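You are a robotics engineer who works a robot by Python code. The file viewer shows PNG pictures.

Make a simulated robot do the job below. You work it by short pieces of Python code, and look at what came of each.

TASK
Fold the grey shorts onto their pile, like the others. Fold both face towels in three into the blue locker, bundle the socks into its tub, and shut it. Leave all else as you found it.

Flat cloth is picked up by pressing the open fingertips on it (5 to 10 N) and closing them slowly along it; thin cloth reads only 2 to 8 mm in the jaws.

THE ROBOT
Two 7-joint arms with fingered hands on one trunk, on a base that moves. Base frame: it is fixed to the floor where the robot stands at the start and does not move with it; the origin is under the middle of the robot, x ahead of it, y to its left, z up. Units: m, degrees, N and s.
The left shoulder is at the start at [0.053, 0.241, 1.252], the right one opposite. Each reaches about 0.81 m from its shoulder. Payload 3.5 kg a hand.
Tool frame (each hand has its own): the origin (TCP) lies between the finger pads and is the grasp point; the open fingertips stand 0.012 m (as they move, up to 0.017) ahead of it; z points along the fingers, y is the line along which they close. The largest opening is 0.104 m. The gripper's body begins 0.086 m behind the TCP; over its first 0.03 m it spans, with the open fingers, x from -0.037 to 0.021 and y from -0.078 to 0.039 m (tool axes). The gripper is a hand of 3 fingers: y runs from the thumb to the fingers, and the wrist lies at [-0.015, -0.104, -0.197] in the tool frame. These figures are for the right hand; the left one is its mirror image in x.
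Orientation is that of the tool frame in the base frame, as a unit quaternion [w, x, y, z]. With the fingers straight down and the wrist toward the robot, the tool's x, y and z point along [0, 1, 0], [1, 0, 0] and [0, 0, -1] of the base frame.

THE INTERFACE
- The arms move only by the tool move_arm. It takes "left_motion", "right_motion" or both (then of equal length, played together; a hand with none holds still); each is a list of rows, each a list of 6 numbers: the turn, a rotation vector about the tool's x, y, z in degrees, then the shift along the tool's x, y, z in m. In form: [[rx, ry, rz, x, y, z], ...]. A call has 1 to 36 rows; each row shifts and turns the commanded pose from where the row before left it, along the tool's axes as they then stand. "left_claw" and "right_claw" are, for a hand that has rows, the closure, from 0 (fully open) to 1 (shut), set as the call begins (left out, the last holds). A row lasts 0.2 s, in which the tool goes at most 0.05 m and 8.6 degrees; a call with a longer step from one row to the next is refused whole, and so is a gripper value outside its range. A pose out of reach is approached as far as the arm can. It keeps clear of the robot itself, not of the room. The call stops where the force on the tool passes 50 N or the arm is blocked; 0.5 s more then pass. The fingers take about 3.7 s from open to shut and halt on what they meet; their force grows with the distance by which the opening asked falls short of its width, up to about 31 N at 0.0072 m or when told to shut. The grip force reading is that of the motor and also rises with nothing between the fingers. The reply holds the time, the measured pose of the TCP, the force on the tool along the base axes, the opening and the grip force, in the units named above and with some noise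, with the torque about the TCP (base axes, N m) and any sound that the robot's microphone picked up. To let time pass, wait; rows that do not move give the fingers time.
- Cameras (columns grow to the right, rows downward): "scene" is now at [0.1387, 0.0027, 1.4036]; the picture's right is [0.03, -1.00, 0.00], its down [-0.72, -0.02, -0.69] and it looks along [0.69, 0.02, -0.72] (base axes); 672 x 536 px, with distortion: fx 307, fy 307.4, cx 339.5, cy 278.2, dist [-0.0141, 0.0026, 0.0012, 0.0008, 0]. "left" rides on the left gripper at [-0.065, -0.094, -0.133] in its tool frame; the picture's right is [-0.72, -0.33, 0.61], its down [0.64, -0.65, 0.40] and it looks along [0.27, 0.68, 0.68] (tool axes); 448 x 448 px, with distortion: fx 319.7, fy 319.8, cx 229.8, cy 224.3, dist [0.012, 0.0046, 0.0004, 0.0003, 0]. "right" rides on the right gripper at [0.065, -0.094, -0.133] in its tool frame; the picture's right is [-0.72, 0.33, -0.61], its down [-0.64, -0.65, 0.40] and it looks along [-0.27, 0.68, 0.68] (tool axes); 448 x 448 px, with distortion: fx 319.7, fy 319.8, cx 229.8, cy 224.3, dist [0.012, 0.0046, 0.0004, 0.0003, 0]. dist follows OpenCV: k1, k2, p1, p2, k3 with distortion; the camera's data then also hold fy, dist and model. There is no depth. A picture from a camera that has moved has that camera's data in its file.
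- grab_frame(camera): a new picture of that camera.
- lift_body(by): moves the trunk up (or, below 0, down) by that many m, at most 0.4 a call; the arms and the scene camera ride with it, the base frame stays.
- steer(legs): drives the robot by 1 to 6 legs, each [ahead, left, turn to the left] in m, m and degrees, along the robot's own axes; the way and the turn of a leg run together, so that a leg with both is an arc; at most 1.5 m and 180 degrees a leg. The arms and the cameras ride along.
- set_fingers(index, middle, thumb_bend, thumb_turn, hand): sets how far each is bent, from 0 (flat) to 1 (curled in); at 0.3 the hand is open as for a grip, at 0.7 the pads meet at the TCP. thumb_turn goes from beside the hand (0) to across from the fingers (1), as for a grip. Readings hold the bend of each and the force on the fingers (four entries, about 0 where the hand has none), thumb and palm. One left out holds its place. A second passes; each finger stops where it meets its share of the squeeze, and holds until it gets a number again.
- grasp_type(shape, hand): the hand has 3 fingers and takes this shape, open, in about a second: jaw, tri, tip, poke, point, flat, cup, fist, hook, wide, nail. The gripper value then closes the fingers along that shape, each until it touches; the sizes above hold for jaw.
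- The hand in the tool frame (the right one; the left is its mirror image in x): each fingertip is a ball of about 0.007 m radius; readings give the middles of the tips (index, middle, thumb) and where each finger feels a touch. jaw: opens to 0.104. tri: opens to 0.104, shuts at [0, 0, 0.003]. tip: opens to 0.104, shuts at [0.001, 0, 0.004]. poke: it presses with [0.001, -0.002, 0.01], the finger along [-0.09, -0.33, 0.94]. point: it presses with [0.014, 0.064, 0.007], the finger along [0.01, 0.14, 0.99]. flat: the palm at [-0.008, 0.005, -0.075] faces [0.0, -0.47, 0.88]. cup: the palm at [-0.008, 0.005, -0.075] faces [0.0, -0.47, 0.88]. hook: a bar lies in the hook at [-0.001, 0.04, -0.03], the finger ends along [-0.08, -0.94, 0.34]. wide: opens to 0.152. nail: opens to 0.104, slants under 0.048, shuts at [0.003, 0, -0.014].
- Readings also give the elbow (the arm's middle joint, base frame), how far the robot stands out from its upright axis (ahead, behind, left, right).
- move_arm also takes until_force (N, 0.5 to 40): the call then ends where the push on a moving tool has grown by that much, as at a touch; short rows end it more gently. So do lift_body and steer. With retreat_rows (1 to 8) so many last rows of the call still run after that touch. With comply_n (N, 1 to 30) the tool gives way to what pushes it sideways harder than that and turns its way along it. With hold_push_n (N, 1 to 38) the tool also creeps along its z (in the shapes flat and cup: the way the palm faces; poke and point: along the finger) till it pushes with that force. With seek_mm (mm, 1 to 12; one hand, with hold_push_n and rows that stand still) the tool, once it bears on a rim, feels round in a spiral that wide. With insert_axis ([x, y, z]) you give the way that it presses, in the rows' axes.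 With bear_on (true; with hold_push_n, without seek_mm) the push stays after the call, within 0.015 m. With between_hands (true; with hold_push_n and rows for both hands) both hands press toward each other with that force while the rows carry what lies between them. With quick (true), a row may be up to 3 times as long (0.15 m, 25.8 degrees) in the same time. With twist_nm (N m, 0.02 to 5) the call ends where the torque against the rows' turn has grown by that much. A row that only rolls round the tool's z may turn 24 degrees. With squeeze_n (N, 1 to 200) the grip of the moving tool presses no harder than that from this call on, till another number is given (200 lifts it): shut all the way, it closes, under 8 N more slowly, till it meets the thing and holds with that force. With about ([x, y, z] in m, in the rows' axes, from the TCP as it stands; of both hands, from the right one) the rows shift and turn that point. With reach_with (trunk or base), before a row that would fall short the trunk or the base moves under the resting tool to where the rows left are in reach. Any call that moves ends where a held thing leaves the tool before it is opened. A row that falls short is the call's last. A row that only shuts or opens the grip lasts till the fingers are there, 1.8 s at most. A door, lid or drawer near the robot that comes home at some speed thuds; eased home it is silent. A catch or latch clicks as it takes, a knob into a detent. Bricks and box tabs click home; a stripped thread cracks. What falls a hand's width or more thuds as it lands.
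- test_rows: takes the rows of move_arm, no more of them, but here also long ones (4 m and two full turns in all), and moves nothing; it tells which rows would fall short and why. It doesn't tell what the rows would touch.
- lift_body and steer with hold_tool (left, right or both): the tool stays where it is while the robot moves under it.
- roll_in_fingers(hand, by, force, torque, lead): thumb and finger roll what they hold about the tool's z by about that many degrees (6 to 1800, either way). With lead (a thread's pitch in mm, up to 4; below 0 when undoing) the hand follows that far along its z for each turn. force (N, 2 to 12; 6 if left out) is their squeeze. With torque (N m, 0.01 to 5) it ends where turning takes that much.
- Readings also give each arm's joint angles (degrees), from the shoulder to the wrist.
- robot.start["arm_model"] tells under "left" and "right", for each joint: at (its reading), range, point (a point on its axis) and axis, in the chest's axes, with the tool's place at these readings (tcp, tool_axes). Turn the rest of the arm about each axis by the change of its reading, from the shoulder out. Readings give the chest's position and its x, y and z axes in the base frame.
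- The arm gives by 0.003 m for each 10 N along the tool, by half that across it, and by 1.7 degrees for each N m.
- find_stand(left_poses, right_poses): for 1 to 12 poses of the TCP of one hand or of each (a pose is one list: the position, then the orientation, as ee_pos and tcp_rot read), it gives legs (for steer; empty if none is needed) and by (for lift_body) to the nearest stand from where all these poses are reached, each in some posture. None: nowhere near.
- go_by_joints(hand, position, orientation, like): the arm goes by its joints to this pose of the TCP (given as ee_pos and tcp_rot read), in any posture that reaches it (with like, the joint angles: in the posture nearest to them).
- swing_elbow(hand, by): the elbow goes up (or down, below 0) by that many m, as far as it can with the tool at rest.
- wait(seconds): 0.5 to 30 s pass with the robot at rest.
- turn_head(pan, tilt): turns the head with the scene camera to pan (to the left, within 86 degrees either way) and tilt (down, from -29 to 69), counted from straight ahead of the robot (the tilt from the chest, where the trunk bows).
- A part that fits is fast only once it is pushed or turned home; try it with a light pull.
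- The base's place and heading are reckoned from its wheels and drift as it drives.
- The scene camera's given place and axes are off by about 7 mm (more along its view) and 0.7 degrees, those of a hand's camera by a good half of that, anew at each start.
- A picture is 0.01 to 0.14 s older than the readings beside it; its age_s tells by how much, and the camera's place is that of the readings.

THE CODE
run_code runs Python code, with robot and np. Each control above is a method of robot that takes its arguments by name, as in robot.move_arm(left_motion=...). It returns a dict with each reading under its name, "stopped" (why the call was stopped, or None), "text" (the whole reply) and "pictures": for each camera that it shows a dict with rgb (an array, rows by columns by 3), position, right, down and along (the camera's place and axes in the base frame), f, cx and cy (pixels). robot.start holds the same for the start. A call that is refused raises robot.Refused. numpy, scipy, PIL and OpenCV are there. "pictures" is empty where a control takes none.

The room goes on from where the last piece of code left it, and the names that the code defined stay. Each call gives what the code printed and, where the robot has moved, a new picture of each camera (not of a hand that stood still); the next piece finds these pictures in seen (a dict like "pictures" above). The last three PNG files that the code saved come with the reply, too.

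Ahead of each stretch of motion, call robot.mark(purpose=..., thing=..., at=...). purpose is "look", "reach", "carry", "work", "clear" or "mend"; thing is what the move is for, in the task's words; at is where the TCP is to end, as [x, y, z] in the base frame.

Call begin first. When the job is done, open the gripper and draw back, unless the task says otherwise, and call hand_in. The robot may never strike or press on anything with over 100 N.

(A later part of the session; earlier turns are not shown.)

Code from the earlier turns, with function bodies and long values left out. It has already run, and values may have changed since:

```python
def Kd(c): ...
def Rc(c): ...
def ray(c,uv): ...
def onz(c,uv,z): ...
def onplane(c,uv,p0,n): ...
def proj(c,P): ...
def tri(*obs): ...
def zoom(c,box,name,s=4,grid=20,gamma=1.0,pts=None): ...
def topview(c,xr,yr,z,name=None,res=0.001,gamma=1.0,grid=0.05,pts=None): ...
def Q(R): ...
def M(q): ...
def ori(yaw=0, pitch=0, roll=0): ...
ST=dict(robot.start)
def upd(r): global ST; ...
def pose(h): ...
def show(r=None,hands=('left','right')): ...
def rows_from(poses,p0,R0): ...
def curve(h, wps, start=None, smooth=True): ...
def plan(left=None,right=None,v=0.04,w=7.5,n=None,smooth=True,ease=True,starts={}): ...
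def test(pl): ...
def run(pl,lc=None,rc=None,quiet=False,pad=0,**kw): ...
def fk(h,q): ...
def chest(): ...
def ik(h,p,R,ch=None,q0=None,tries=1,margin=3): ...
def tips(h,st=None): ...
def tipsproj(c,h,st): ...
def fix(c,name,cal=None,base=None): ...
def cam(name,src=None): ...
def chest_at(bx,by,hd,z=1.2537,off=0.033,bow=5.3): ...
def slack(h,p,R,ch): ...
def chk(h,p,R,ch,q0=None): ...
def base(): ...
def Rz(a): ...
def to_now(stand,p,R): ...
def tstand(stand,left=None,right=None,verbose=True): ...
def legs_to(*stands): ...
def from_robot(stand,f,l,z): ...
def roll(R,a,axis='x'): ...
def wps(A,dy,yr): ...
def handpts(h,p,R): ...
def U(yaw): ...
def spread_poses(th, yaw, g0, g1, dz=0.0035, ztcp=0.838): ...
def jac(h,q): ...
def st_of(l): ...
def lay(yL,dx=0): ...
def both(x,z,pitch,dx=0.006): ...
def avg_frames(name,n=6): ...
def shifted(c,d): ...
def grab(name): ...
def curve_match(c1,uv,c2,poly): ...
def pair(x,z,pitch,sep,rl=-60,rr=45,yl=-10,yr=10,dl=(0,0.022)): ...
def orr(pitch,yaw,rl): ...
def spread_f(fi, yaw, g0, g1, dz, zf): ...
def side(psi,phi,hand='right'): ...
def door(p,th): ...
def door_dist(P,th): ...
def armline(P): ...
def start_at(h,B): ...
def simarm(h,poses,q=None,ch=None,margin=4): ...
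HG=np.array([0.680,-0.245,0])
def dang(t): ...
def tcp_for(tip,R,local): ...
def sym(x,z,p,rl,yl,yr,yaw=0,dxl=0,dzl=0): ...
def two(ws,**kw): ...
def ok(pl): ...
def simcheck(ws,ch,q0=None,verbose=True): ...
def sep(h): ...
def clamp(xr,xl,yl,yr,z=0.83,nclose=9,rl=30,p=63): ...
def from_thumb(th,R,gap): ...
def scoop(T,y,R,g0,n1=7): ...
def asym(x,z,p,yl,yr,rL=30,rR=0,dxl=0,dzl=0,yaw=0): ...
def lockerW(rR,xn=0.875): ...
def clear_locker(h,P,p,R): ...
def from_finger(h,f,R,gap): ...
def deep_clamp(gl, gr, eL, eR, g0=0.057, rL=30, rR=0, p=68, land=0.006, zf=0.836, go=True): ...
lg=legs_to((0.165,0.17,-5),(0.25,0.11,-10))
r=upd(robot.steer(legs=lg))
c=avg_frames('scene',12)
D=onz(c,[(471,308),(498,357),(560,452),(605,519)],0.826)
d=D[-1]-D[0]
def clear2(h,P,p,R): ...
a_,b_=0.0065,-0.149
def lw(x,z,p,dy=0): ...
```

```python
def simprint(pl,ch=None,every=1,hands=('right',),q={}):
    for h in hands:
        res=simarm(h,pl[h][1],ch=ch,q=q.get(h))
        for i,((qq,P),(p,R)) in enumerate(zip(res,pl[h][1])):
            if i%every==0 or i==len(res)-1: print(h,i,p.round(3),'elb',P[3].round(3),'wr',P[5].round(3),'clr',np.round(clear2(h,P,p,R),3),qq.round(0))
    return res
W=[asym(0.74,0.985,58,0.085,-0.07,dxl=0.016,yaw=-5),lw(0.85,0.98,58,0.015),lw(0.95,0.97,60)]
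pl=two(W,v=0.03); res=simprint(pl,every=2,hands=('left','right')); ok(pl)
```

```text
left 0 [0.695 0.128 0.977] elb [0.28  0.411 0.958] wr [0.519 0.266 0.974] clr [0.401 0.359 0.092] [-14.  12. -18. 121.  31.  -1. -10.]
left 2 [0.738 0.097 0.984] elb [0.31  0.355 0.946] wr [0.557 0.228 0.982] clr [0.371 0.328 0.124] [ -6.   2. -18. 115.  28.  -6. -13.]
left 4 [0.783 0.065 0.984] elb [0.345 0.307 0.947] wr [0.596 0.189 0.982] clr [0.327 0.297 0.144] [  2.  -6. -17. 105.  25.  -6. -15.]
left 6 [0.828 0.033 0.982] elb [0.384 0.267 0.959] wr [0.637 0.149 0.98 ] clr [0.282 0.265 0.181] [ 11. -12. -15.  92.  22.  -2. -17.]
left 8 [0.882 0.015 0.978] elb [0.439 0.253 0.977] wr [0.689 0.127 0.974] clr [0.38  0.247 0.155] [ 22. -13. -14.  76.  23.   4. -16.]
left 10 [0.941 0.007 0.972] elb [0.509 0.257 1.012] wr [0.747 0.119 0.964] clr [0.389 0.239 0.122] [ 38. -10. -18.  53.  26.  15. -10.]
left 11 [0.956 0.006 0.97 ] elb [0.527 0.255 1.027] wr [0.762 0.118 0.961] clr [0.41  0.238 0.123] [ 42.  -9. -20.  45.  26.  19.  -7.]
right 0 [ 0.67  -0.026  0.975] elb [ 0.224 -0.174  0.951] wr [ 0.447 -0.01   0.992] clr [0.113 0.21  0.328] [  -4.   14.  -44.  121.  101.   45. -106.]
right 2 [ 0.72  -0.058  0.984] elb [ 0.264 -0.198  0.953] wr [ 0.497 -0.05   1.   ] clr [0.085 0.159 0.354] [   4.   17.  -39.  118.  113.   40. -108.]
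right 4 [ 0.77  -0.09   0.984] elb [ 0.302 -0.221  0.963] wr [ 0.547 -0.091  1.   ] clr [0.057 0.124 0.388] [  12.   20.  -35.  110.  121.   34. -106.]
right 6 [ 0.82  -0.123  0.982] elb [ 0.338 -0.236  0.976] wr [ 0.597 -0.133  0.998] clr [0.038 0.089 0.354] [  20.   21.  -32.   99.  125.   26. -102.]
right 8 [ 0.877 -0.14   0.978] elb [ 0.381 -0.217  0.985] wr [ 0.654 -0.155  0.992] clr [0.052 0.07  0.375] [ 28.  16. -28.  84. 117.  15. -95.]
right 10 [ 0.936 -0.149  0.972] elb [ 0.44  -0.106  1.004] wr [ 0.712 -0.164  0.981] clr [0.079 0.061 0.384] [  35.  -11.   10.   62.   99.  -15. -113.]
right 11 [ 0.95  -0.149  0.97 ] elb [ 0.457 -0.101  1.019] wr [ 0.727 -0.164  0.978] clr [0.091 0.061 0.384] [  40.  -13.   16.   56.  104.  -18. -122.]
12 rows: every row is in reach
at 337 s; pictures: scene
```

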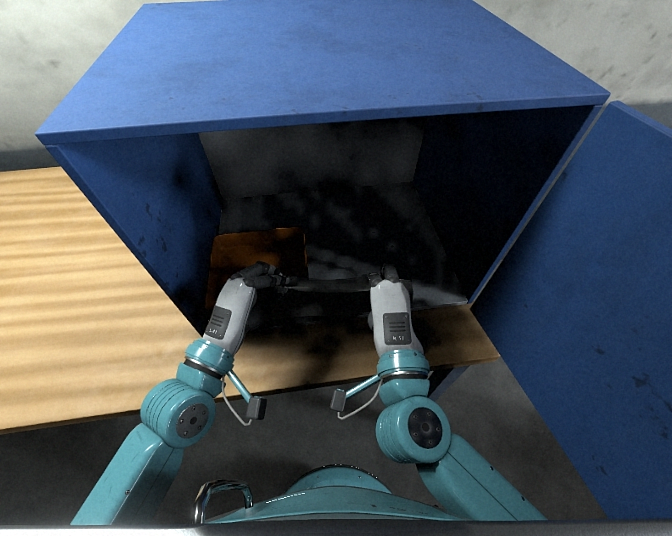

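```python
W=[asym(0.76,0.995,58,0.115,-0.04,dxl=0.02,yaw=-7),asym(0.87,0.995,59,0.075,-0.08,dxl=0.012,yaw=-3),lw(0.945,0.975,60,0.01)]
pl=two(W,v=0.03); res=simprint(pl,every=2)
qR=res[-1][0]; qL=simarm('left',pl['left'][1])[-1][0]
print('after rolling forward')
B=(0.30,0.113,-9.4); ch=chest_at(*B,1.25,0.033,5.5)
st={h:(pl[h][1][-1][0]+[0.05,-0.004,0],pl[h][1][-1][1]) for h in pl}
W2=[lw(0.992,0.935,58),lw(0.955,0.895,52),lw(0.895,0.855,46),lw(0.85,0.885,40),asym(0.76,0.96,38,0.08,-0.07),asym(0.64,0.98,35,0.2,-0.03,yaw=-8)]
pl2=two(W2,starts=st,v=0.03); simprint(pl2,ch=ch,every=2,q={'right':qR}); print([round(slack('left',*w[0],ch),3) for w in W2],[round(slack('right',*w[1],ch),3) for w in W2])
```

```text
right 0 [ 0.671 -0.02   0.977] elb [ 0.226 -0.167  0.949] wr [ 0.449 -0.003  0.994] clr [0.12  0.216 0.322] [  -4.   12.  -44.  120.  101.   45. -106.]
right 2 [ 0.727 -0.032  0.992] elb [ 0.275 -0.168  0.948] wr [ 0.504 -0.018  1.008] clr [0.114 0.188 0.327] [   5.   11.  -41.  116.  111.   43. -112.]
right 4 [ 0.783 -0.047  0.995] elb [ 0.322 -0.174  0.955] wr [ 0.56  -0.038  1.01 ] clr [0.102 0.171 0.343] [  14.   10.  -38.  107.  118.   38. -111.]
right 6 [ 0.839 -0.066  0.995] elb [ 0.365 -0.182  0.969] wr [ 0.616 -0.065  1.008] clr [0.089 0.149 0.289] [  23.   10.  -35.   96.  120.   32. -107.]
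right 8 [ 0.891 -0.093  0.993] elb [ 0.402 -0.185  0.986] wr [ 0.668 -0.099  1.004] clr [0.081 0.12  0.321] [ 30.   9. -31.  82. 116.  22. -99.]
right 10 [ 0.935 -0.129  0.979] elb [ 0.436 -0.187  1.008] wr [ 0.712 -0.142  0.988] clr [0.076 0.082 0.363] [ 38.   8. -28.  65.  85.  13. -65.]
right 11 [ 0.945 -0.139  0.975] elb [ 0.449 -0.201  1.022] wr [ 0.722 -0.154  0.983] clr [0.06  0.07  0.374] [ 42.  11. -34.  59.  79.  16. -52.]
after rolling forward
right 0 [ 0.995 -0.146  0.961] elb [ 0.501 -0.21   1.023] wr [ 0.772 -0.161  0.972] clr [0.045 0.056 0.381] [ 42.  12. -37.  58.  78.  18. -48.]
right 2 [ 0.974 -0.149  0.91 ] elb [ 0.486 -0.211  1.012] wr [ 0.753 -0.164  0.94 ] clr [0.046 0.061 0.384] [ 39.  12. -37.  57.  78.  17. -48.]
right 4 [ 0.931 -0.149  0.873] elb [ 0.441 -0.198  0.981] wr [ 0.713 -0.164  0.922] clr [0.064 0.061 0.384] [ 28.  11. -25.  66.  90.   9. -70.]
right 6 [ 0.88  -0.149  0.861] elb [ 0.405 -0.245  0.982] wr [ 0.667 -0.164  0.93 ] clr [0.021 0.061 0.384] [ 23.  22. -36.  81. 129.  20. -99.]
right 8 [ 0.836 -0.146  0.896] elb [ 0.388 -0.299  1.006] wr [ 0.63  -0.161  0.982] clr [-0.03   0.064  0.381] [  24.   34.  -45.  101.  149.   35. -109.]
right 10 [ 0.803 -0.114  0.93 ] elb [ 0.379 -0.304  1.007] wr [ 0.597 -0.129  1.018] clr [-0.034  0.096  0.349] [  22.   36.  -47.  114.  153.   47. -114.]
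right 12 [ 0.77  -0.077  0.956] elb [ 0.377 -0.293  0.999] wr [ 0.566 -0.092  1.046] clr [-0.023  0.133  0.377] [  21.   33.  -50.  123.  153.   58. -118.]
right 14 [ 0.73  -0.056  0.968] elb [ 0.363 -0.278  0.987] wr [ 0.527 -0.063  1.062] clr [-0.006  0.156  0.356] [  17.   31.  -52.  131.  148.   67. -121.]
right 16 [ 0.69  -0.04   0.976] elb [ 0.346 -0.258  0.974] wr [ 0.488 -0.038  1.074] clr [0.016 0.173 0.34 ] [  13.   27.  -56.  137.  141.   76. -123.]
right 18 [ 0.65  -0.031  0.98 ] elb [ 0.327 -0.239  0.965] wr [ 0.456 -0.016  1.074] clr [0.037 0.206 0.331] [   9.   25.  -61.  140.  132.   81. -124.]
right 19 [ 0.64 -0.03  0.98] elb [ 0.323 -0.236  0.963] wr [ 0.448 -0.01   1.072] clr [0.04  0.207 0.33 ] [   8.   24.  -63.  140.  130.   83. -123.]
[np.float64(0.565), np.float64(0.551), np.float64(0.527), np.float64(0.471), np.float64(0.327), np.float64(0.213)] [np.float64(0.546), np.float64(0.527), np.float64(0.496), np.float64(0.434), np.float64(0.317), np.float64(0.24)]
at 337 s; pictures: none, as the robot has not moved
```

```python
def swing_sim(h,q,p,R,ch,dz=-0.05):
    q=np.array(q,float); cp,cR=ch
    for it in range(200):
        J,tp,Rt,Pp=jac(h,q); n=np.linalg.svd(J)[2][-1]
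        z0=(cp+cR@Pp[3])[2]; z1=(cp+cR@jac(h,q+n*0.5)[3][3])[2]; z2=(cp+cR@jac(h,q-n*0.5)[3][3])[2]
        if min(z1,z2)>=z0-1e-6: break
        q=q+n*(0.5 if z1<z2 else -0.5); q=simarm(h,[(p,R)],q=q,ch=ch)[0][0]
    return q
W=[asym(0.76,0.995,58,0.115,-0.04,dxl=0.02,yaw=-7),asym(0.89,0.995,59,0.07,-0.085,dxl=0.012,yaw=-3)]
pl=two(W,v=0.03); res=simarm('right',pl['right'][1]); print(res[-1][1][3],res[-1][0].round())
q1=swing_sim('right',res[-1][0],*W[-1][1],chest()); print(q1.round(), simarm('right',[W[-1][1]],q=q1)[0][1][3])
st={'left':W[-1][0],'right':W[-1][1]}
pl1=two([lw(0.945,0.975,60,0.004)],starts=st,v=0.02); qR=simprint(pl1,q={'right':q1})[-1][0]
st={h:(pl1[h][1][-1][0]+[0.05,-0.004,0],pl1[h][1][-1][1]) for h in pl}
W2=[lw(0.992,0.935,58),lw(0.955,0.895,52),lw(0.895,0.855,46),lw(0.855,0.88,44)]
pl2=two(W2,starts=st,v=0.02); simprint(pl2,ch=ch,every=1,q={'right':qR});
```

```text
[ 0.4031 -0.1807  0.9859] [  31.    8.  -32.   83.  118.   24. -101.]
[  25.   -5.  -14.   83.  128.   11. -129.] [ 0.3899 -0.1148  0.974 ]
right 0 [ 0.896 -0.091  0.993] elb [ 0.394 -0.118  0.976] wr [ 0.672 -0.096  1.005] clr [0.138 0.122 0.318] [  26.   -5.  -13.   81.  128.    9. -129.]
right 1 [ 0.906 -0.103  0.989] elb [ 0.404 -0.122  0.981] wr [ 0.683 -0.11   1.   ] clr [0.126 0.11  0.332] [  28.   -5.  -11.   77.  128.    6. -128.]
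right 2 [ 0.918 -0.115  0.985] elb [ 0.414 -0.125  0.987] wr [ 0.694 -0.124  0.995] clr [0.112 0.097 0.346] [  30.   -5.   -9.   73.  127.    2. -128.]
right 3 [ 0.928 -0.127  0.981] elb [ 0.426 -0.126  0.994] wr [ 0.705 -0.139  0.99 ] clr [0.098 0.084 0.359] [  33.   -5.   -5.   68.  127.   -2. -128.]
right 4 [ 0.94  -0.139  0.977] elb [ 0.438 -0.128  1.002] wr [ 0.716 -0.153  0.986] clr [0.084 0.071 0.373] [  35.   -5.   -2.   62.  126.   -7. -130.]
right 5 [ 0.945 -0.145  0.975] elb [ 0.445 -0.129  1.007] wr [ 0.722 -0.16   0.983] clr [0.087 0.065 0.38 ] [  37.   -6.    0.   59.  126.   -9. -131.]
right 0 [ 0.995 -0.149  0.965] elb [ 0.496 -0.13   1.006] wr [ 0.772 -0.164  0.975] clr [0.087 0.061 0.384] [  37.   -6.    2.   58.  126.  -11. -132.]
right 1 [ 0.993 -0.149  0.945] elb [ 0.498 -0.124  1.008] wr [ 0.771 -0.164  0.959] clr [0.09  0.061 0.384] [  37.   -8.    6.   55.  126.  -14. -136.]
right 2 [ 0.989 -0.149  0.926] elb [ 0.496 -0.123  1.007] wr [ 0.766 -0.164  0.947] clr [0.09  0.061 0.384] [  37.   -8.    7.   53.  126.  -14. -137.]
right 3 [ 0.976 -0.149  0.912] elb [ 0.482 -0.129  0.997] wr [ 0.754 -0.164  0.94 ] clr [0.08  0.061 0.384] [  34.   -6.    3.   56.  126.  -11. -133.]
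right 4 [ 0.96  -0.149  0.899] elb [ 0.466 -0.139  0.987] wr [ 0.74  -0.164  0.936] clr [0.079 0.061 0.384] [  30.   -3.   -3.   61.  126.   -7. -128.]
right 5 [ 0.945 -0.149  0.886] elb [ 0.451 -0.148  0.979] wr [ 0.726 -0.164  0.929] clr [0.078 0.061 0.384] [  27.   -1.   -7.   64.  127.   -4. -125.]
right 6 [ 0.93  -0.149  0.873] elb [ 0.438 -0.155  0.973] wr [ 0.713 -0.164  0.922] clr [0.072 0.061 0.384] [  25.    1.   -9.   66.  128.   -2. -124.]
right 7 [ 0.915 -0.149  0.861] elb [ 0.423 -0.164  0.967] wr [ 0.698 -0.164  0.916] clr [0.072 0.061 0.384] [  22.    4.  -12.   70.  129.    1. -122.]
right 8 [ 0.896 -0.149  0.855] elb [ 0.406 -0.183  0.964] wr [ 0.681 -0.164  0.917] clr [0.071 0.061 0.384] [  20.    8.  -17.   75.  132.    6. -120.]
right 9 [ 0.877 -0.149  0.86 ] elb [ 0.389 -0.205  0.964] wr [ 0.664 -0.164  0.926] clr [0.063 0.061 0.384] [  17.   13.  -22.   81.  137.   12. -119.]
right 10 [ 0.862 -0.149  0.873] elb [ 0.378 -0.227  0.967] wr [ 0.649 -0.164  0.941] clr [0.043 0.061 0.384] [  16.   18.  -26.   88.  142.   17. -120.]
right 11 [ 0.855 -0.149  0.88 ] elb [ 0.373 -0.236  0.97 ] wr [ 0.643 -0.164  0.949] clr [0.034 0.061 0.384] [  16.   20.  -28.   92.  144.   20. -120.]
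at 337 s; pictures: none, as the robot has not moved
```

```python
a_,b_=0.0165,-0.139
def lw(x,z,p,dy=0,tw=-5,yaw=0,dxl=0.006):
    L,R_=asym(x,z,p,a_+dy,b_+dy,dxl=dxl,yaw=yaw); return L,(R_[0],Rz(tw)@R_[1])
robot.mark(purpose='carry',thing='white face towel',at=[0.90,-0.06,0.855])
pl=two([lw(0.73,0.997,58,0.105,tw=0,yaw=-8,dxl=0.023),lw(0.89,0.995,59,0.055,tw=-3,yaw=-3,dxl=0.012)],v=0.03)
simprint(pl,every=2)
if ok(pl):
    run(pl)
    if ST['right_elbow'][1]<-0.15:
        r=upd(robot.swing_elbow(hand='right',by=-0.04)); show(r)
```

```text
right 0 [ 0.669 -0.021  0.978] elb [ 0.225 -0.167  0.95 ] wr [ 0.447 -0.003  0.995] clr [0.12  0.216 0.322] [  -4.   13.  -44.  121.  101.   46. -107.]
right 2 [ 0.72  -0.032  0.996] elb [ 0.27  -0.166  0.947] wr [ 0.497 -0.015  1.012] clr [0.116 0.188 0.327] [   4.   11.  -41.  117.  111.   44. -113.]
right 4 [ 0.773 -0.045  0.997] elb [ 0.314 -0.169  0.953] wr [ 0.55  -0.032  1.012] clr [0.107 0.174 0.341] [  13.   10.  -38.  109.  116.   40. -112.]
right 6 [ 0.825 -0.061  0.997] elb [ 0.355 -0.172  0.963] wr [ 0.602 -0.05   1.01 ] clr [0.1   0.157 0.278] [  20.    9.  -35.   98.  118.   35. -109.]
right 8 [ 0.877 -0.079  0.995] elb [ 0.394 -0.171  0.98 ] wr [ 0.654 -0.07   1.008] clr [0.096 0.138 0.297] [  28.    7.  -33.   86.  116.   29. -103.]
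right 9 [ 0.89  -0.084  0.995] elb [ 0.404 -0.17   0.985] wr [ 0.667 -0.076  1.007] clr [0.096 0.133 0.302] [  30.    6.  -32.   82.  115.   28. -101.]
10 rows: every row is in reach
t 339.4 stopped: None | base [0.25, 0.1168, -9.4] chest [0.2821, 0.113, 1.2495] 
  left [0.9023, 0.0706, 0.995] [0.5, 0.699, 0.486, 0.161] F [-0.8, 1.2, -1.4] gap 0.0 grip 30.8 ff [0.0, 0.0, 0.1, 0.1, 0.1, 0.0] q [24.8, -0.1, -17.1, 81.0, 30.3, -0.6, -9.3] elb [0.465, 0.317, 0.972]
  right [0.8909, -0.0843, 0.995] [0.365, 0.646, 0.584, 0.329] F [1.4, 0.0, 1.7] gap 0.0 grip 31.5 ff [0.0, 0.0, 0.0, 0.1, 0.0, 0.0] q [33.4, 10.7, -39.1, 82.3, 117.2, 32.5, -96.1] elb [0.413, -0.192, 0.993]
  extra {"left joints allow a turn about the tool's z of": [300.0, 0.0], "right joints allow a turn about the tool's z of": [50.0, -300.0]}
t 340.5 stopped: None | base [0.25, 0.1168, -9.4] chest [0.2822, 0.1129, 1.2497] 
  left [0.9021, 0.0708, 0.9949] [0.499, 0.699, 0.487, 0.161] F [-0.9, 1.2, -1.4] gap 0.0 grip 31.7 ff [0.1, 0.0, 0.1, 0.0, 0.0, 0.1] q [24.7, -0.1, -17.1, 81.1, 30.2, -0.7, -9.3] elb [0.464, 0.317, 0.972]
  right [0.8907, -0.0843, 0.9948] [0.365, 0.646, 0.584, 0.329] F [1.4, -0.2, 2.0] gap 0.0 grip 30.4 ff [0.0, 0.0, 0.0, 0.0, 0.0, 0.0] q [27.2, 0.5, -23.9, 82.3, 114.4, 21.0, -108.4] elb [0.397, -0.142, 0.977]
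  extra {'right hand out of reach, approached as far as the arm can': 'row 1'}
at 341 s; pictures: scene, right, left
```

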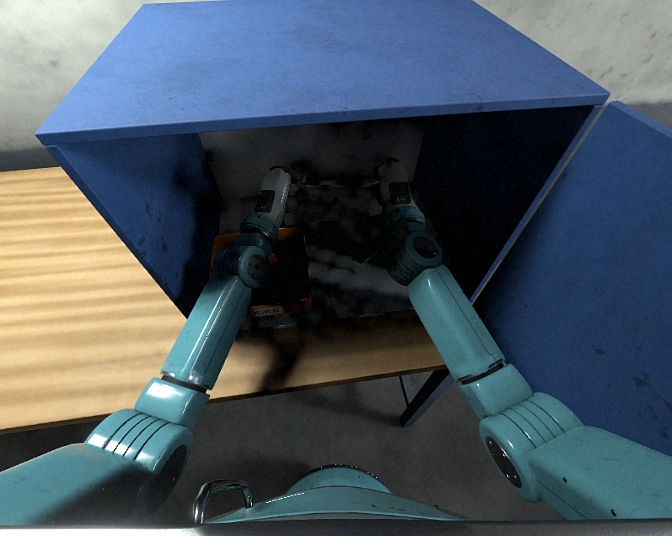

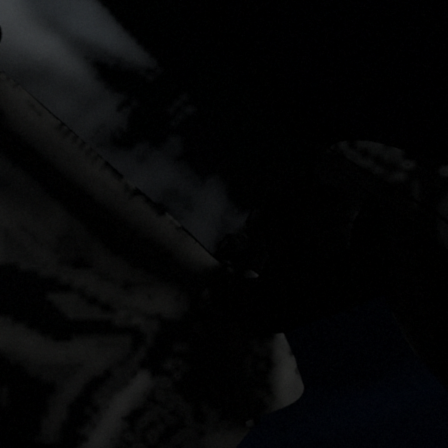

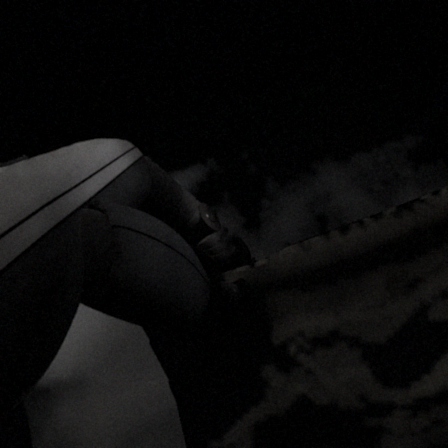

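```python
pl=two([lw(0.945,0.972,60,0.003)],v=0.025); simprint(pl,every=3)
if ok(pl):
    run(pl)
    if ST['right_elbow'][1]>-0.19:
        b=base(); r=upd(robot.steer(legs=legs_to((b[0]+0.056,b[1]-0.002,b[2])))); show(r)
c=avg_frames('scene',12)
zoom(c,(170,120,520,380),'a.png',s=4,gamma=0.45)
```

```text
right 0 [ 0.897 -0.091  0.992] elb [ 0.402 -0.142  0.98 ] wr [ 0.674 -0.084  1.004] clr [0.124 0.126 0.31 ] [  28.    0.  -23.   80.  112.   19. -106.]
right 3 [ 0.938 -0.13   0.975] elb [ 0.438 -0.163  1.004] wr [ 0.715 -0.125  0.984] clr [0.099 0.087 0.35 ] [ 37.   3. -23.  63.  83.  15. -70.]
right 4 [ 0.945 -0.136  0.972] elb [ 0.446 -0.172  1.012] wr [ 0.721 -0.132  0.98 ] clr [0.089 0.08  0.357] [ 39.   5. -26.  60.  80.  17. -63.]
5 rows: every row is in reach
t 342.0 stopped: None | base [0.25, 0.1168, -9.4] chest [0.2821, 0.1131, 1.25] 
  left [0.9518, 0.02, 0.9721] [0.5, 0.682, 0.5, 0.184] F [-0.5, 0.9, -0.6] gap 0.0 grip 31.2 ff [0.0, 0.0, 0.0, 0.0, 0.1, 0.0] q [40.6, -4.2, -27.9, 51.0, 45.4, 18.7, -18.6] elb [0.527, 0.279, 1.018]
  right [0.9448, -0.1357, 0.9718] [0.368, 0.641, 0.582, 0.338] F [1.7, -0.1, 1.8] gap 0.0 grip 31.0 ff [0.0, 0.0, 0.0, 0.1, 0.1, 0.0] q [41.3, 7.9, -33.6, 59.4, 88.7, 21.6, -64.5] elb [0.45, -0.186, 1.018]
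  extra {"left joints allow a turn about the tool's z of": [310.0, -20.0], "right joints allow a turn about the tool's z of": [310.0, -310.0]}
t 343.4 stopped: None | base [0.2983, 0.1188, -9.6] chest [0.3346, 0.1109, 1.2501] 
  left [1.0046, 0.0182, 0.9724] [0.501, 0.682, 0.499, 0.185] F [-0.6, 0.8, -1.1] gap 0.0 grip 30.9 ff [0.0, 0.0, 0.1, 0.0, 0.0, 0.1] q [40.7, -4.1, -28.1, 50.9, 45.2, 18.9, -18.2] elb [0.58, 0.278, 1.018]
  right [0.9973, -0.1377, 0.972] [0.368, 0.642, 0.582, 0.337] F [1.8, -0.2, 1.8] gap 0.0 grip 31.2 ff [0.0, 0.1, 0.0, 0.0, 0.0, 0.0] q [41.2, 7.9, -33.5, 59.5, 88.9, 21.5, -64.8] elb [0.5031, -0.187, 1.018]
at 345 s; pictures: scene, right, left, a.png
```

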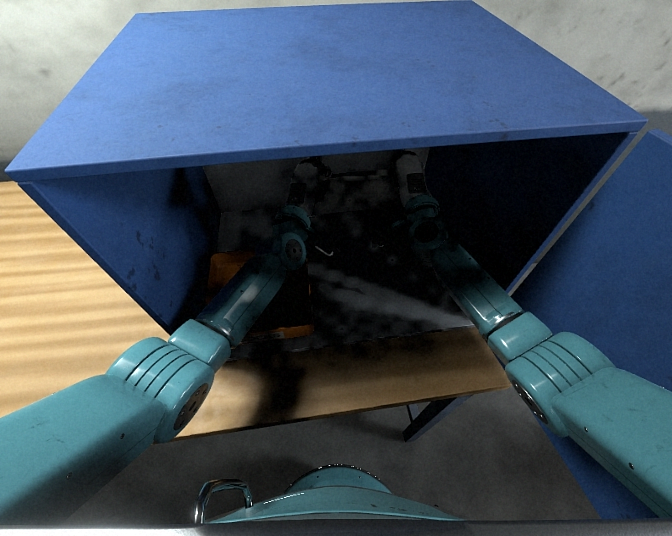

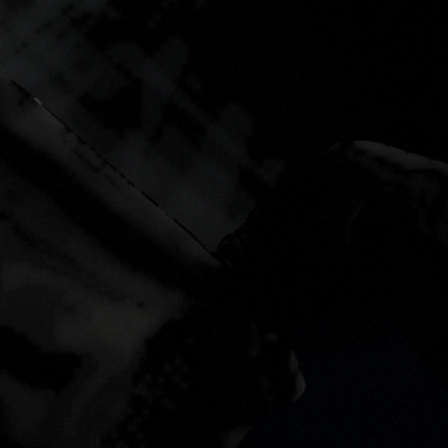

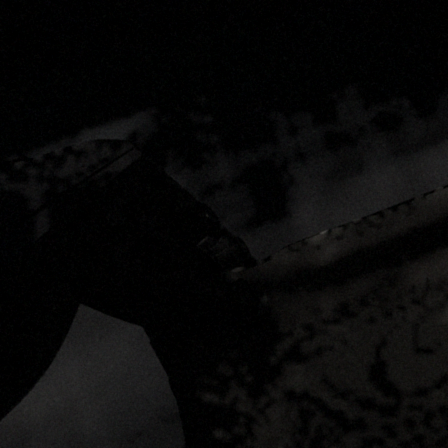

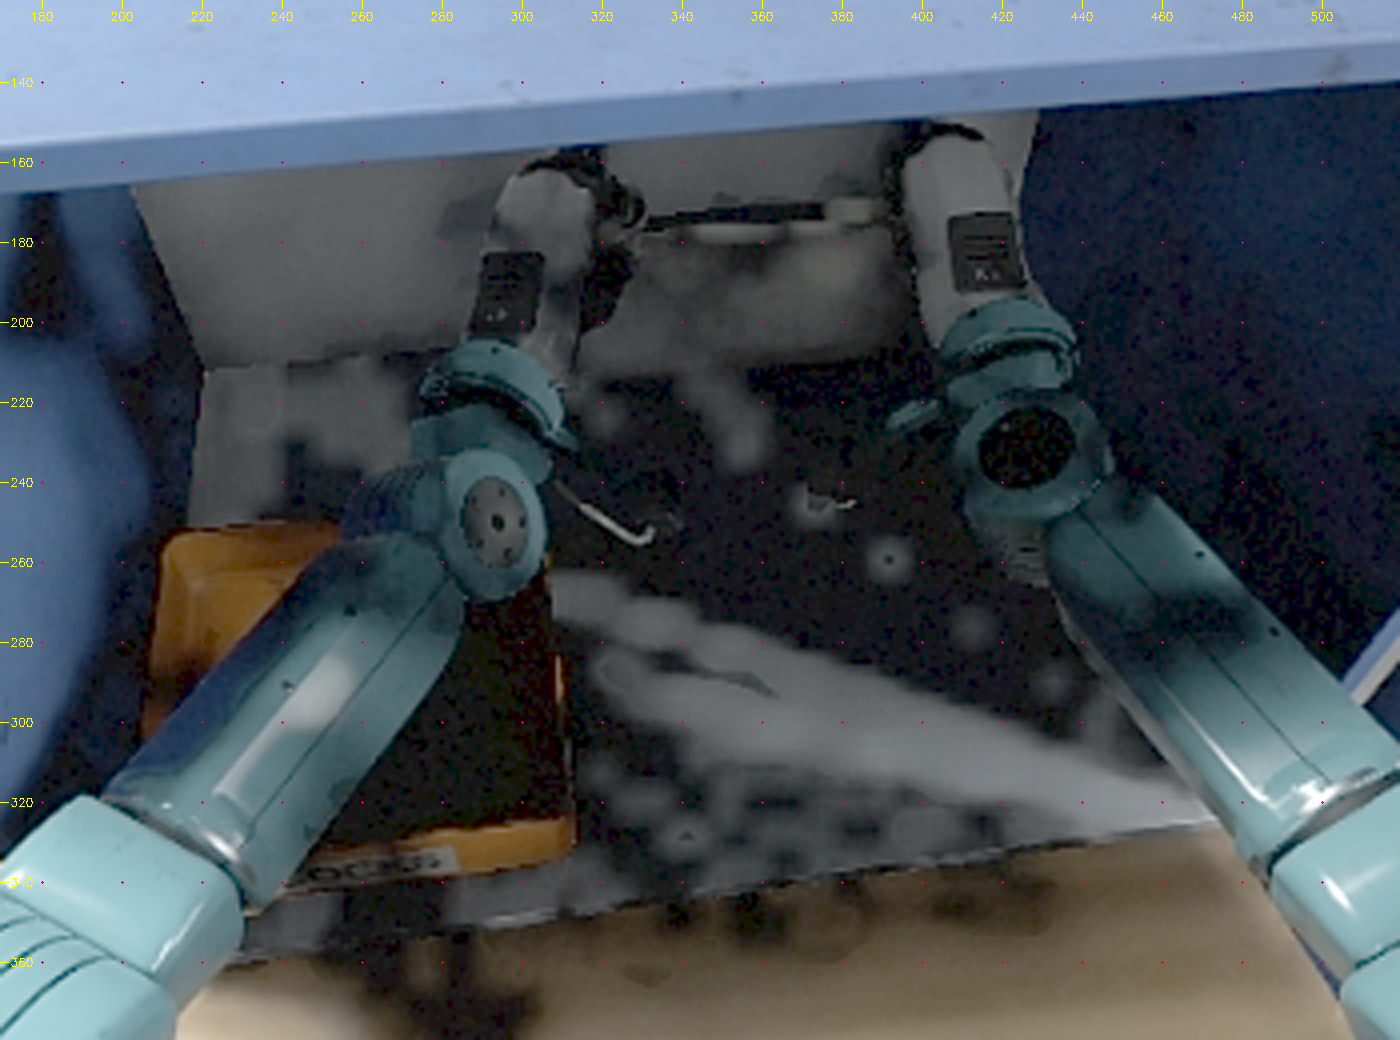

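```python
def lw2(x,z,pL,pR,dy=0,dxl=0.006): return lw(x,z,pL,dy,dxl=dxl)[0],lw(x,z,pR,dy)[1]
q1=swing_sim('right',ST['right_joint angles'],*pose('right'),chest()); print(q1.round(), simarm('right',[pose('right')],q=q1)[0][1][3])
W2=[lw2(0.995,0.935,54,58),lw2(0.958,0.897,42,55),lw2(0.905,0.857,33,50)]
pl2=two(W2,v=0.02); simprint(pl2,every=2,q={'right':q1}); simprint(pl2,every=2); simprint(pl2,every=2,hands=('left',))
for w in W2: print(handpts('left',*w[0]).round(3).tolist())
ok(pl2)
```

```text
[ 36.  -5.  -8.  60.  42.   8. -42.] [ 0.4949 -0.1307  1.0054]
right 0 [ 0.997 -0.138  0.962] elb [ 0.496 -0.135  1.006] wr [ 0.774 -0.132  0.973] clr [0.103 0.078 0.358] [ 37.  -4. -10.  58.  42.  10. -40.]
right 2 [ 0.99  -0.139  0.924] elb [ 0.495 -0.146  1.006] wr [ 0.767 -0.135  0.943] clr [0.097 0.077 0.36 ] [ 37.  -1. -15.  52.  43.  14. -36.]
right 4 [ 0.96  -0.139  0.899] elb [ 0.465 -0.141  0.986] wr [ 0.738 -0.135  0.926] clr [0.099 0.077 0.36 ] [ 30.  -1. -12.  59.  42.  11. -38.]
right 6 [ 0.929 -0.139  0.874] elb [ 0.435 -0.133  0.971] wr [ 0.709 -0.135  0.912] clr [0.1   0.076 0.36 ] [ 23.  -2.  -9.  66.  42.   7. -41.]
right 8 [ 0.905 -0.139  0.857] elb [ 0.412 -0.125  0.962] wr [ 0.686 -0.135  0.904] clr [0.104 0.076 0.36 ] [ 19.  -3.  -7.  70.  41.   4. -43.]
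right 0 [ 0.997 -0.138  0.962] elb [ 0.503 -0.188  1.019] wr [ 0.774 -0.132  0.973] clr [0.067 0.078 0.358] [ 42.   8. -35.  58.  87.  22. -62.]
right 2 [ 0.99  -0.139  0.924] elb [ 0.504 -0.189  1.02 ] wr [ 0.767 -0.135  0.943] clr [0.065 0.077 0.36 ] [ 42.   9. -39.  52.  82.  25. -53.]
right 4 [ 0.96  -0.139  0.899] elb [ 0.475 -0.194  1.   ] wr [ 0.738 -0.135  0.926] clr [0.064 0.077 0.36 ] [ 35.  10. -37.  59.  86.  24. -59.]
right 6 [ 0.929 -0.139  0.874] elb [ 0.445 -0.196  0.984] wr [ 0.709 -0.135  0.912] clr [0.065 0.076 0.36 ] [ 29.  11. -34.  66.  90.  22. -67.]
right 8 [ 0.905 -0.139  0.857] elb [ 0.422 -0.198  0.974] wr [ 0.686 -0.135  0.904] clr [0.067 0.076 0.36 ] [ 24.  12. -32.  70.  95.  21. -73.]
left 0 [1.004 0.018 0.963] elb [0.58  0.276 1.019] wr [0.81  0.129 0.958] clr [0.444 0.25  0.066] [ 41.  -4. -28.  49.  45.  19. -18.]
left 2 [0.996 0.016 0.924] elb [0.57  0.268 1.014] wr [0.803 0.128 0.946] clr [0.44  0.248 0.092] [ 39.  -7. -23.  49.  47.  13. -21.]
left 4 [0.966 0.016 0.899] elb [0.525 0.235 0.998] wr [0.779 0.128 0.948] clr [0.407 0.248 0.126] [ 30. -16.  -4.  59.  44.  -3. -35.]
left 6 [0.935 0.016 0.874] elb [0.496 0.227 0.988] wr [0.754 0.128 0.941] clr [0.406 0.248 0.13 ] [ 24. -19.  -2.  65.  17.  -8. -11.]
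left 8 [0.911 0.016 0.857] elb [0.477 0.229 0.981] wr [0.734 0.128 0.937] clr [0.391 0.248 0.143] [ 20. -19.  -4.  70.   5. -12.   3.]
[[1.009, 0.011, 0.929], [0.826, 0.027, 0.946], [0.808, 0.128, 0.947], [0.981, 0.054, 1.018], [0.96, 0.091, 1.002], [0.874, 0.099, 0.953]]
[[0.971, 0.011, 0.889], [0.795, 0.027, 0.944], [0.778, 0.128, 0.949], [0.961, 0.054, 0.982], [0.938, 0.091, 0.971], [0.843, 0.099, 0.941]]
[[0.917, 0.011, 0.848], [0.752, 0.027, 0.93], [0.735, 0.128, 0.937], [0.922, 0.054, 0.941], [0.897, 0.091, 0.934], [0.799, 0.099, 0.92]]
9 rows: every row is in reach
at 345 s; pictures: scene
```

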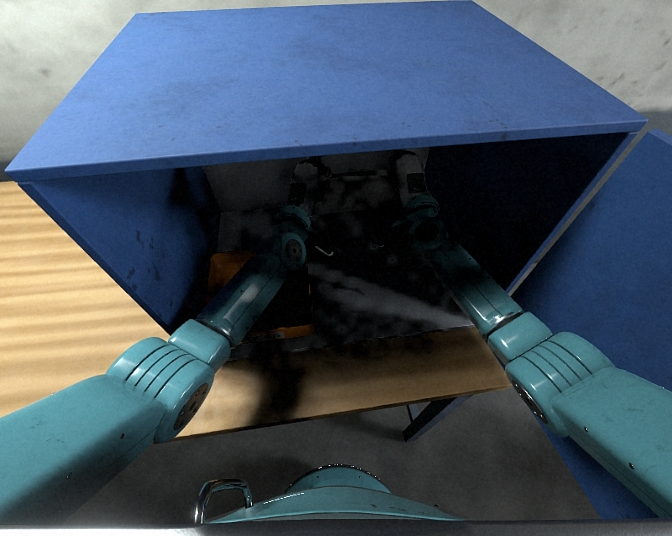

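```python
r=upd(robot.swing_elbow(hand='right',by=-0.014)); print(ST['right_elbow'],ST['right_joint angles'])
W2=[lw2(0.995,0.935,54,57),lw2(0.958,0.897,42,52),lw2(0.903,0.856,33,45)]
pl2=two(W2,v=0.02)
run(pl2,pad=1)
c=avg_frames('scene',12)
topview(c,(0.65,1.15),(-0.30,0.32),0.835,'b.png',res=0.0006,gamma=0.4,grid=0.05)
```

```text
[0.498, -0.16, 1.009] [38.1, 1.7, -20.4, 59.4, 72.4, 14.0, -60.7]
t 347.3 stopped: stopped in row 1 (left hand): the arm was blocked; the commanded pose is now the measured one | base [0.2986, 0.1189, -9.6] chest [0.3346, 0.11, 1.2502] 
  left [1.0006, 0.0128, 0.9692] [0.501, 0.683, 0.499, 0.183] F [-0.3, 0.8, -1.2] gap 0.0 grip 31.3 ff [0.1, 0.1, 0.0, 0.1, 0.0, 0.0] q [48.5, 4.6, -55.9, 50.6, 84.1, 31.3, -31.4] elb [0.611, 0.308, 1.038]
  right [0.9973, -0.1387, 0.9719] [0.368, 0.642, 0.582, 0.338] F [1.5, -0.4, 1.6] gap 0.0 grip 31.3 ff [0.0, 0.0, 0.0, 0.0, 0.0, 0.0] q [38.1, 1.7, -20.5, 59.4, 72.6, 14.2, -60.8] elb [0.498, -0.16, 1.009]
  extra {"left joints allow a turn about the tool's z of": [310.0, -70.0], "right joints allow a turn about the tool's z of": [50.0, -310.0], 'the left forearm leant on something, up to 37 N': '', 'stops so far': 1, 'stopped in row 1 (left hand)': 'the arm was blocked; the commanded pose is now the measured one'}
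at 348 s; pictures: scene, left, b.png
```

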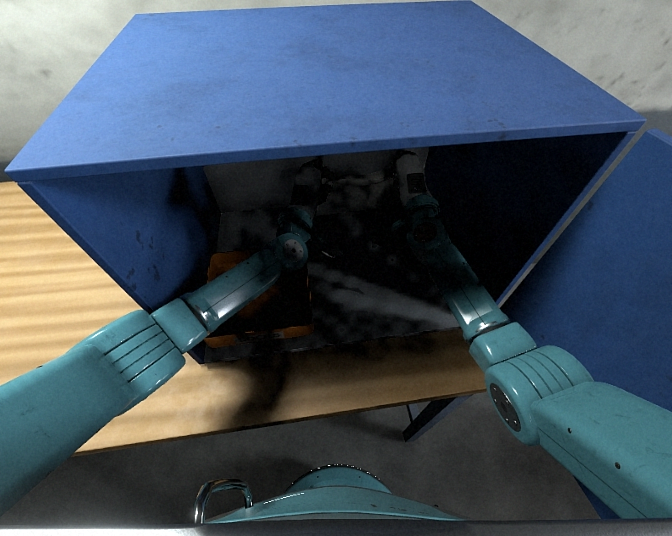

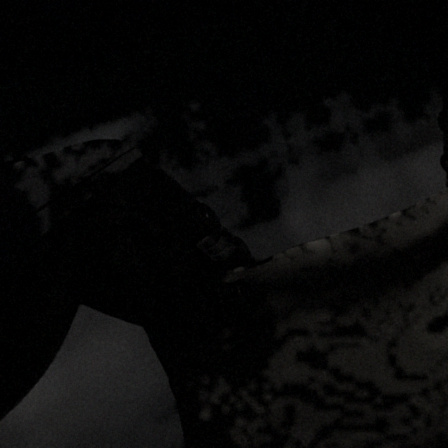

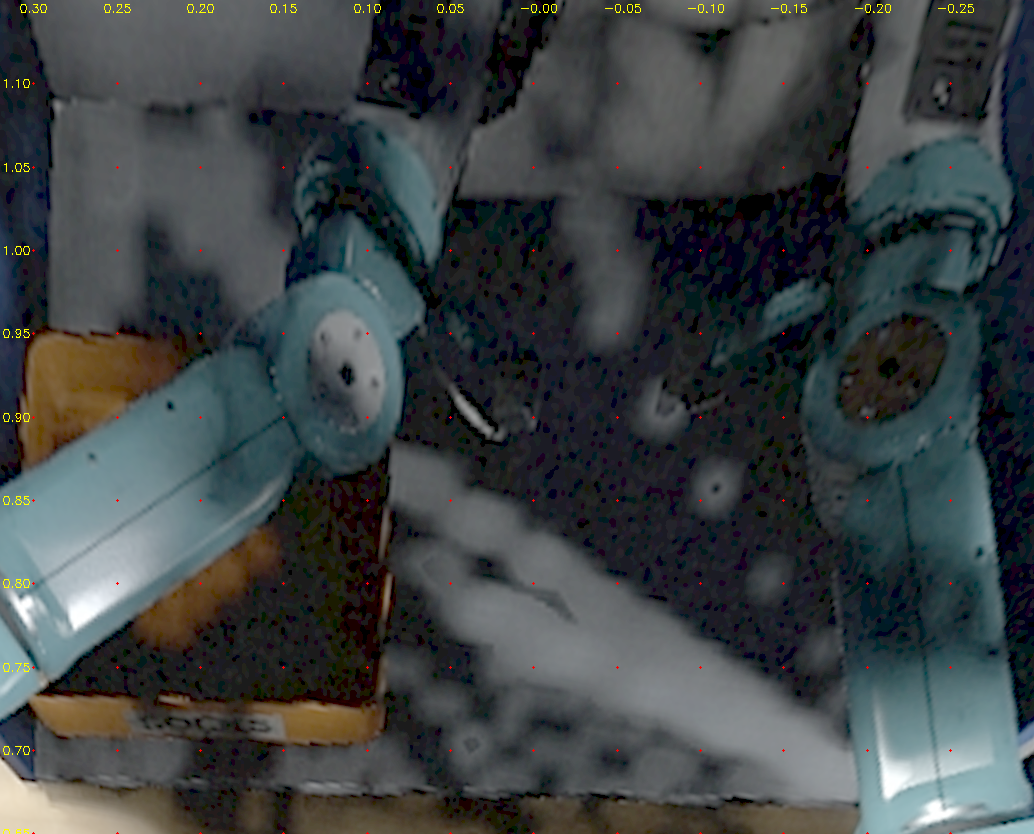

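```python
print(ST['text'][:1500])
robot.mark(purpose='mend',thing='white face towel',at=[1.0,0.013,0.97])
r=upd(robot.swing_elbow(hand='left',by=-0.022)); show(r)
W2=[lw2(0.995,0.935,58,57)]
pl2=two(W2,v=0.02)
r=robot.test_rows(left_motion=pl2['left'][0],right_motion=pl2['right'][0]); print(r['text']); print([k for k in r.keys()])
```

```text
time: 347.3
left_ee_pos: [1.0006, 0.0128, 0.9692]
left_tcp_rot: [0.501, 0.683, 0.499, 0.183]
left_force: [-0.3, 0.8, -1.2]
left_torque: [-0.03, -0.09, -0.1]
left_finger_gap: 0.0
left_grip_force: 31.3
left_shape: jaw
left_bend: [0.69, 0.69, 0.69, 1.0]
left_finger forces: [0.1, 0.1, 0.0, 0.1, 0.0, 0.0]
left_fingertips: [[-0.007, 0.004, 0.0045], [0.0088, 0.007, 0.0045], [0.0002, -0.0104, 0.0038]]
left_joint angles: [48.5, 4.6, -55.9, 50.6, 84.1, 31.3, -31.4]
left_elbow: [0.611, 0.308, 1.038]
right_ee_pos: [0.9973, -0.1387, 0.9719]
right_tcp_rot: [0.368, 0.642, 0.582, 0.338]
right_force: [1.5, -0.4, 1.6]
right_torque: [0.03, 0.27, 0.12]
right_finger_gap: 0.0
right_grip_force: 31.3
right_shape: jaw
right_bend: [0.66, 0.69, 0.69, 1.0]
right_finger forces: [0.0, 0.0, 0.0, 0.0, 0.0, 0.0]
right_fingertips: [[0.0071, 0.0067, 0.0052], [-0.0127, 0.0063, 0.0058], [-0.0003, -0.011, 0.0041]]
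right_joint angles: [38.1, 1.7, -20.5, 59.4, 72.6, 14.2, -60.8]
right_elbow: [0.498, -0.16, 1.009]
left joints allow a turn about the tool's z of: [310.0, -70.0]
right joints allow a turn about the tool's z of: [50.0, -310.0]
the left forearm leant on something, up to 37 N
trunk travel left (down, up): [-0.344, 0.41]
robot x, y, heading: [0.2986, 0.1189, -9.6]
stands out: [0.75, 0.24, 0.32, 0.3]
chest position: [0.3346, 0.11, 1.2502]
chest axes: [[0.9814, -0.1675, -0.094], [0.1683, 0.9857, 0.001], [0.0925, -0.0168, 0.9956]]
head pan, tilt: [-0.1, 54.0]
stops so far: 1
stopped in row 1 (left hand): the a
t 349.6 stopped: None | base [0.2986, 0.1188, -9.6] chest [0.3358, 0.1109, 1.2494] 
  left [1.0017, 0.0141, 0.9682] [0.5, 0.684, 0.499, 0.182] F [-0.2, 1.3, -0.5] gap 0.0 grip 30.5 ff [0.0, 0.0, 0.0, 0.1, 0.0, 0.0] q [42.2, -1.4, -36.0, 50.9, 59.2, 22.0, -25.1] elb [0.587, 0.287, 1.02]
  right [0.9981, -0.1382, 0.9717] [0.368, 0.641, 0.583, 0.338] F [1.6, -0.9, 2.0] gap 0.0 grip 30.9 ff [0.0, 0.0, 0.0, 0.0, 0.0, 0.0] q [38.0, 1.6, -20.1, 59.7, 72.7, 13.9, -61.3] elb [0.497, -0.159, 1.007]
  extra {'the left forearm leant on something, up to 9 N': '', 'stops so far': 1}
every row is in reach
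left fingertips at the last pose, as now bent (base frame): [[1.003, 0.008, 0.938], [1.012, 0.022, 0.936], [0.998, 0.014, 0.924]]
right fingertips at the last pose, as now bent (base frame): [[1.003, -0.133, 0.938], [1.002, -0.152, 0.937], [0.992, -0.139, 0.923]]
['stopped', 'text', 'every row is in reach', 'left fingertips at the last pose, as now bent (base frame)', 'right fingertips at the last pose, as now bent (base frame)', 'pictures']
at 350 s; pictures: scene
```

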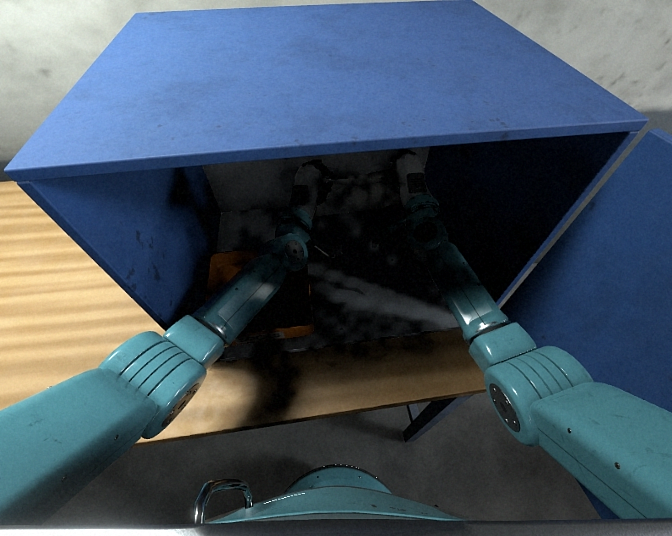

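```python
print(onz(cam('scene'),[(6,173),(647,121)],1.238).round(3))
robot.mark(purpose='carry',thing='white face towel',at=[0.765,-0.06,0.856])
r=upd(robot.steer(legs=legs_to((0.195,0.178,-14.6)))); show(r)
c=avg_frames('scene',12)
topview(c,(0.55,1.15),(-0.35,0.40),0.827,'b.png',res=0.0007,gamma=0.45,grid=0.05)
```

```text
[[ 0.686  0.31   1.238]
 [ 0.669 -0.245  1.238]]
t 351.7 stopped: None | base [0.2011, 0.1749, -14.5] chest [0.2334, 0.1653, 1.2495] 
  left [0.8883, 0.0104, 0.9685] [0.508, 0.705, 0.469, 0.16] F [-0.3, 1.4, -1.0] gap 0.0 grip 30.9 ff [0.0, 0.0, 0.1, 0.0, 0.0, 0.0] q [42.2, -1.4, -36.1, 50.9, 59.3, 22.1, -25.1] elb [0.5, 0.319, 1.02]
  right [0.8714, -0.1407, 0.9719] [0.382, 0.666, 0.554, 0.321] F [1.5, -0.7, 1.5] gap 0.0 grip 31.1 ff [0.1, 0.0, 0.0, 0.0, 0.0, 0.0] q [38.0, 1.6, -20.2, 59.7, 72.7, 13.9, -61.3] elb [0.371, -0.118, 1.008]
  extra {'stops so far': 1}
at 353 s; pictures: scene, right, left, b.png
```

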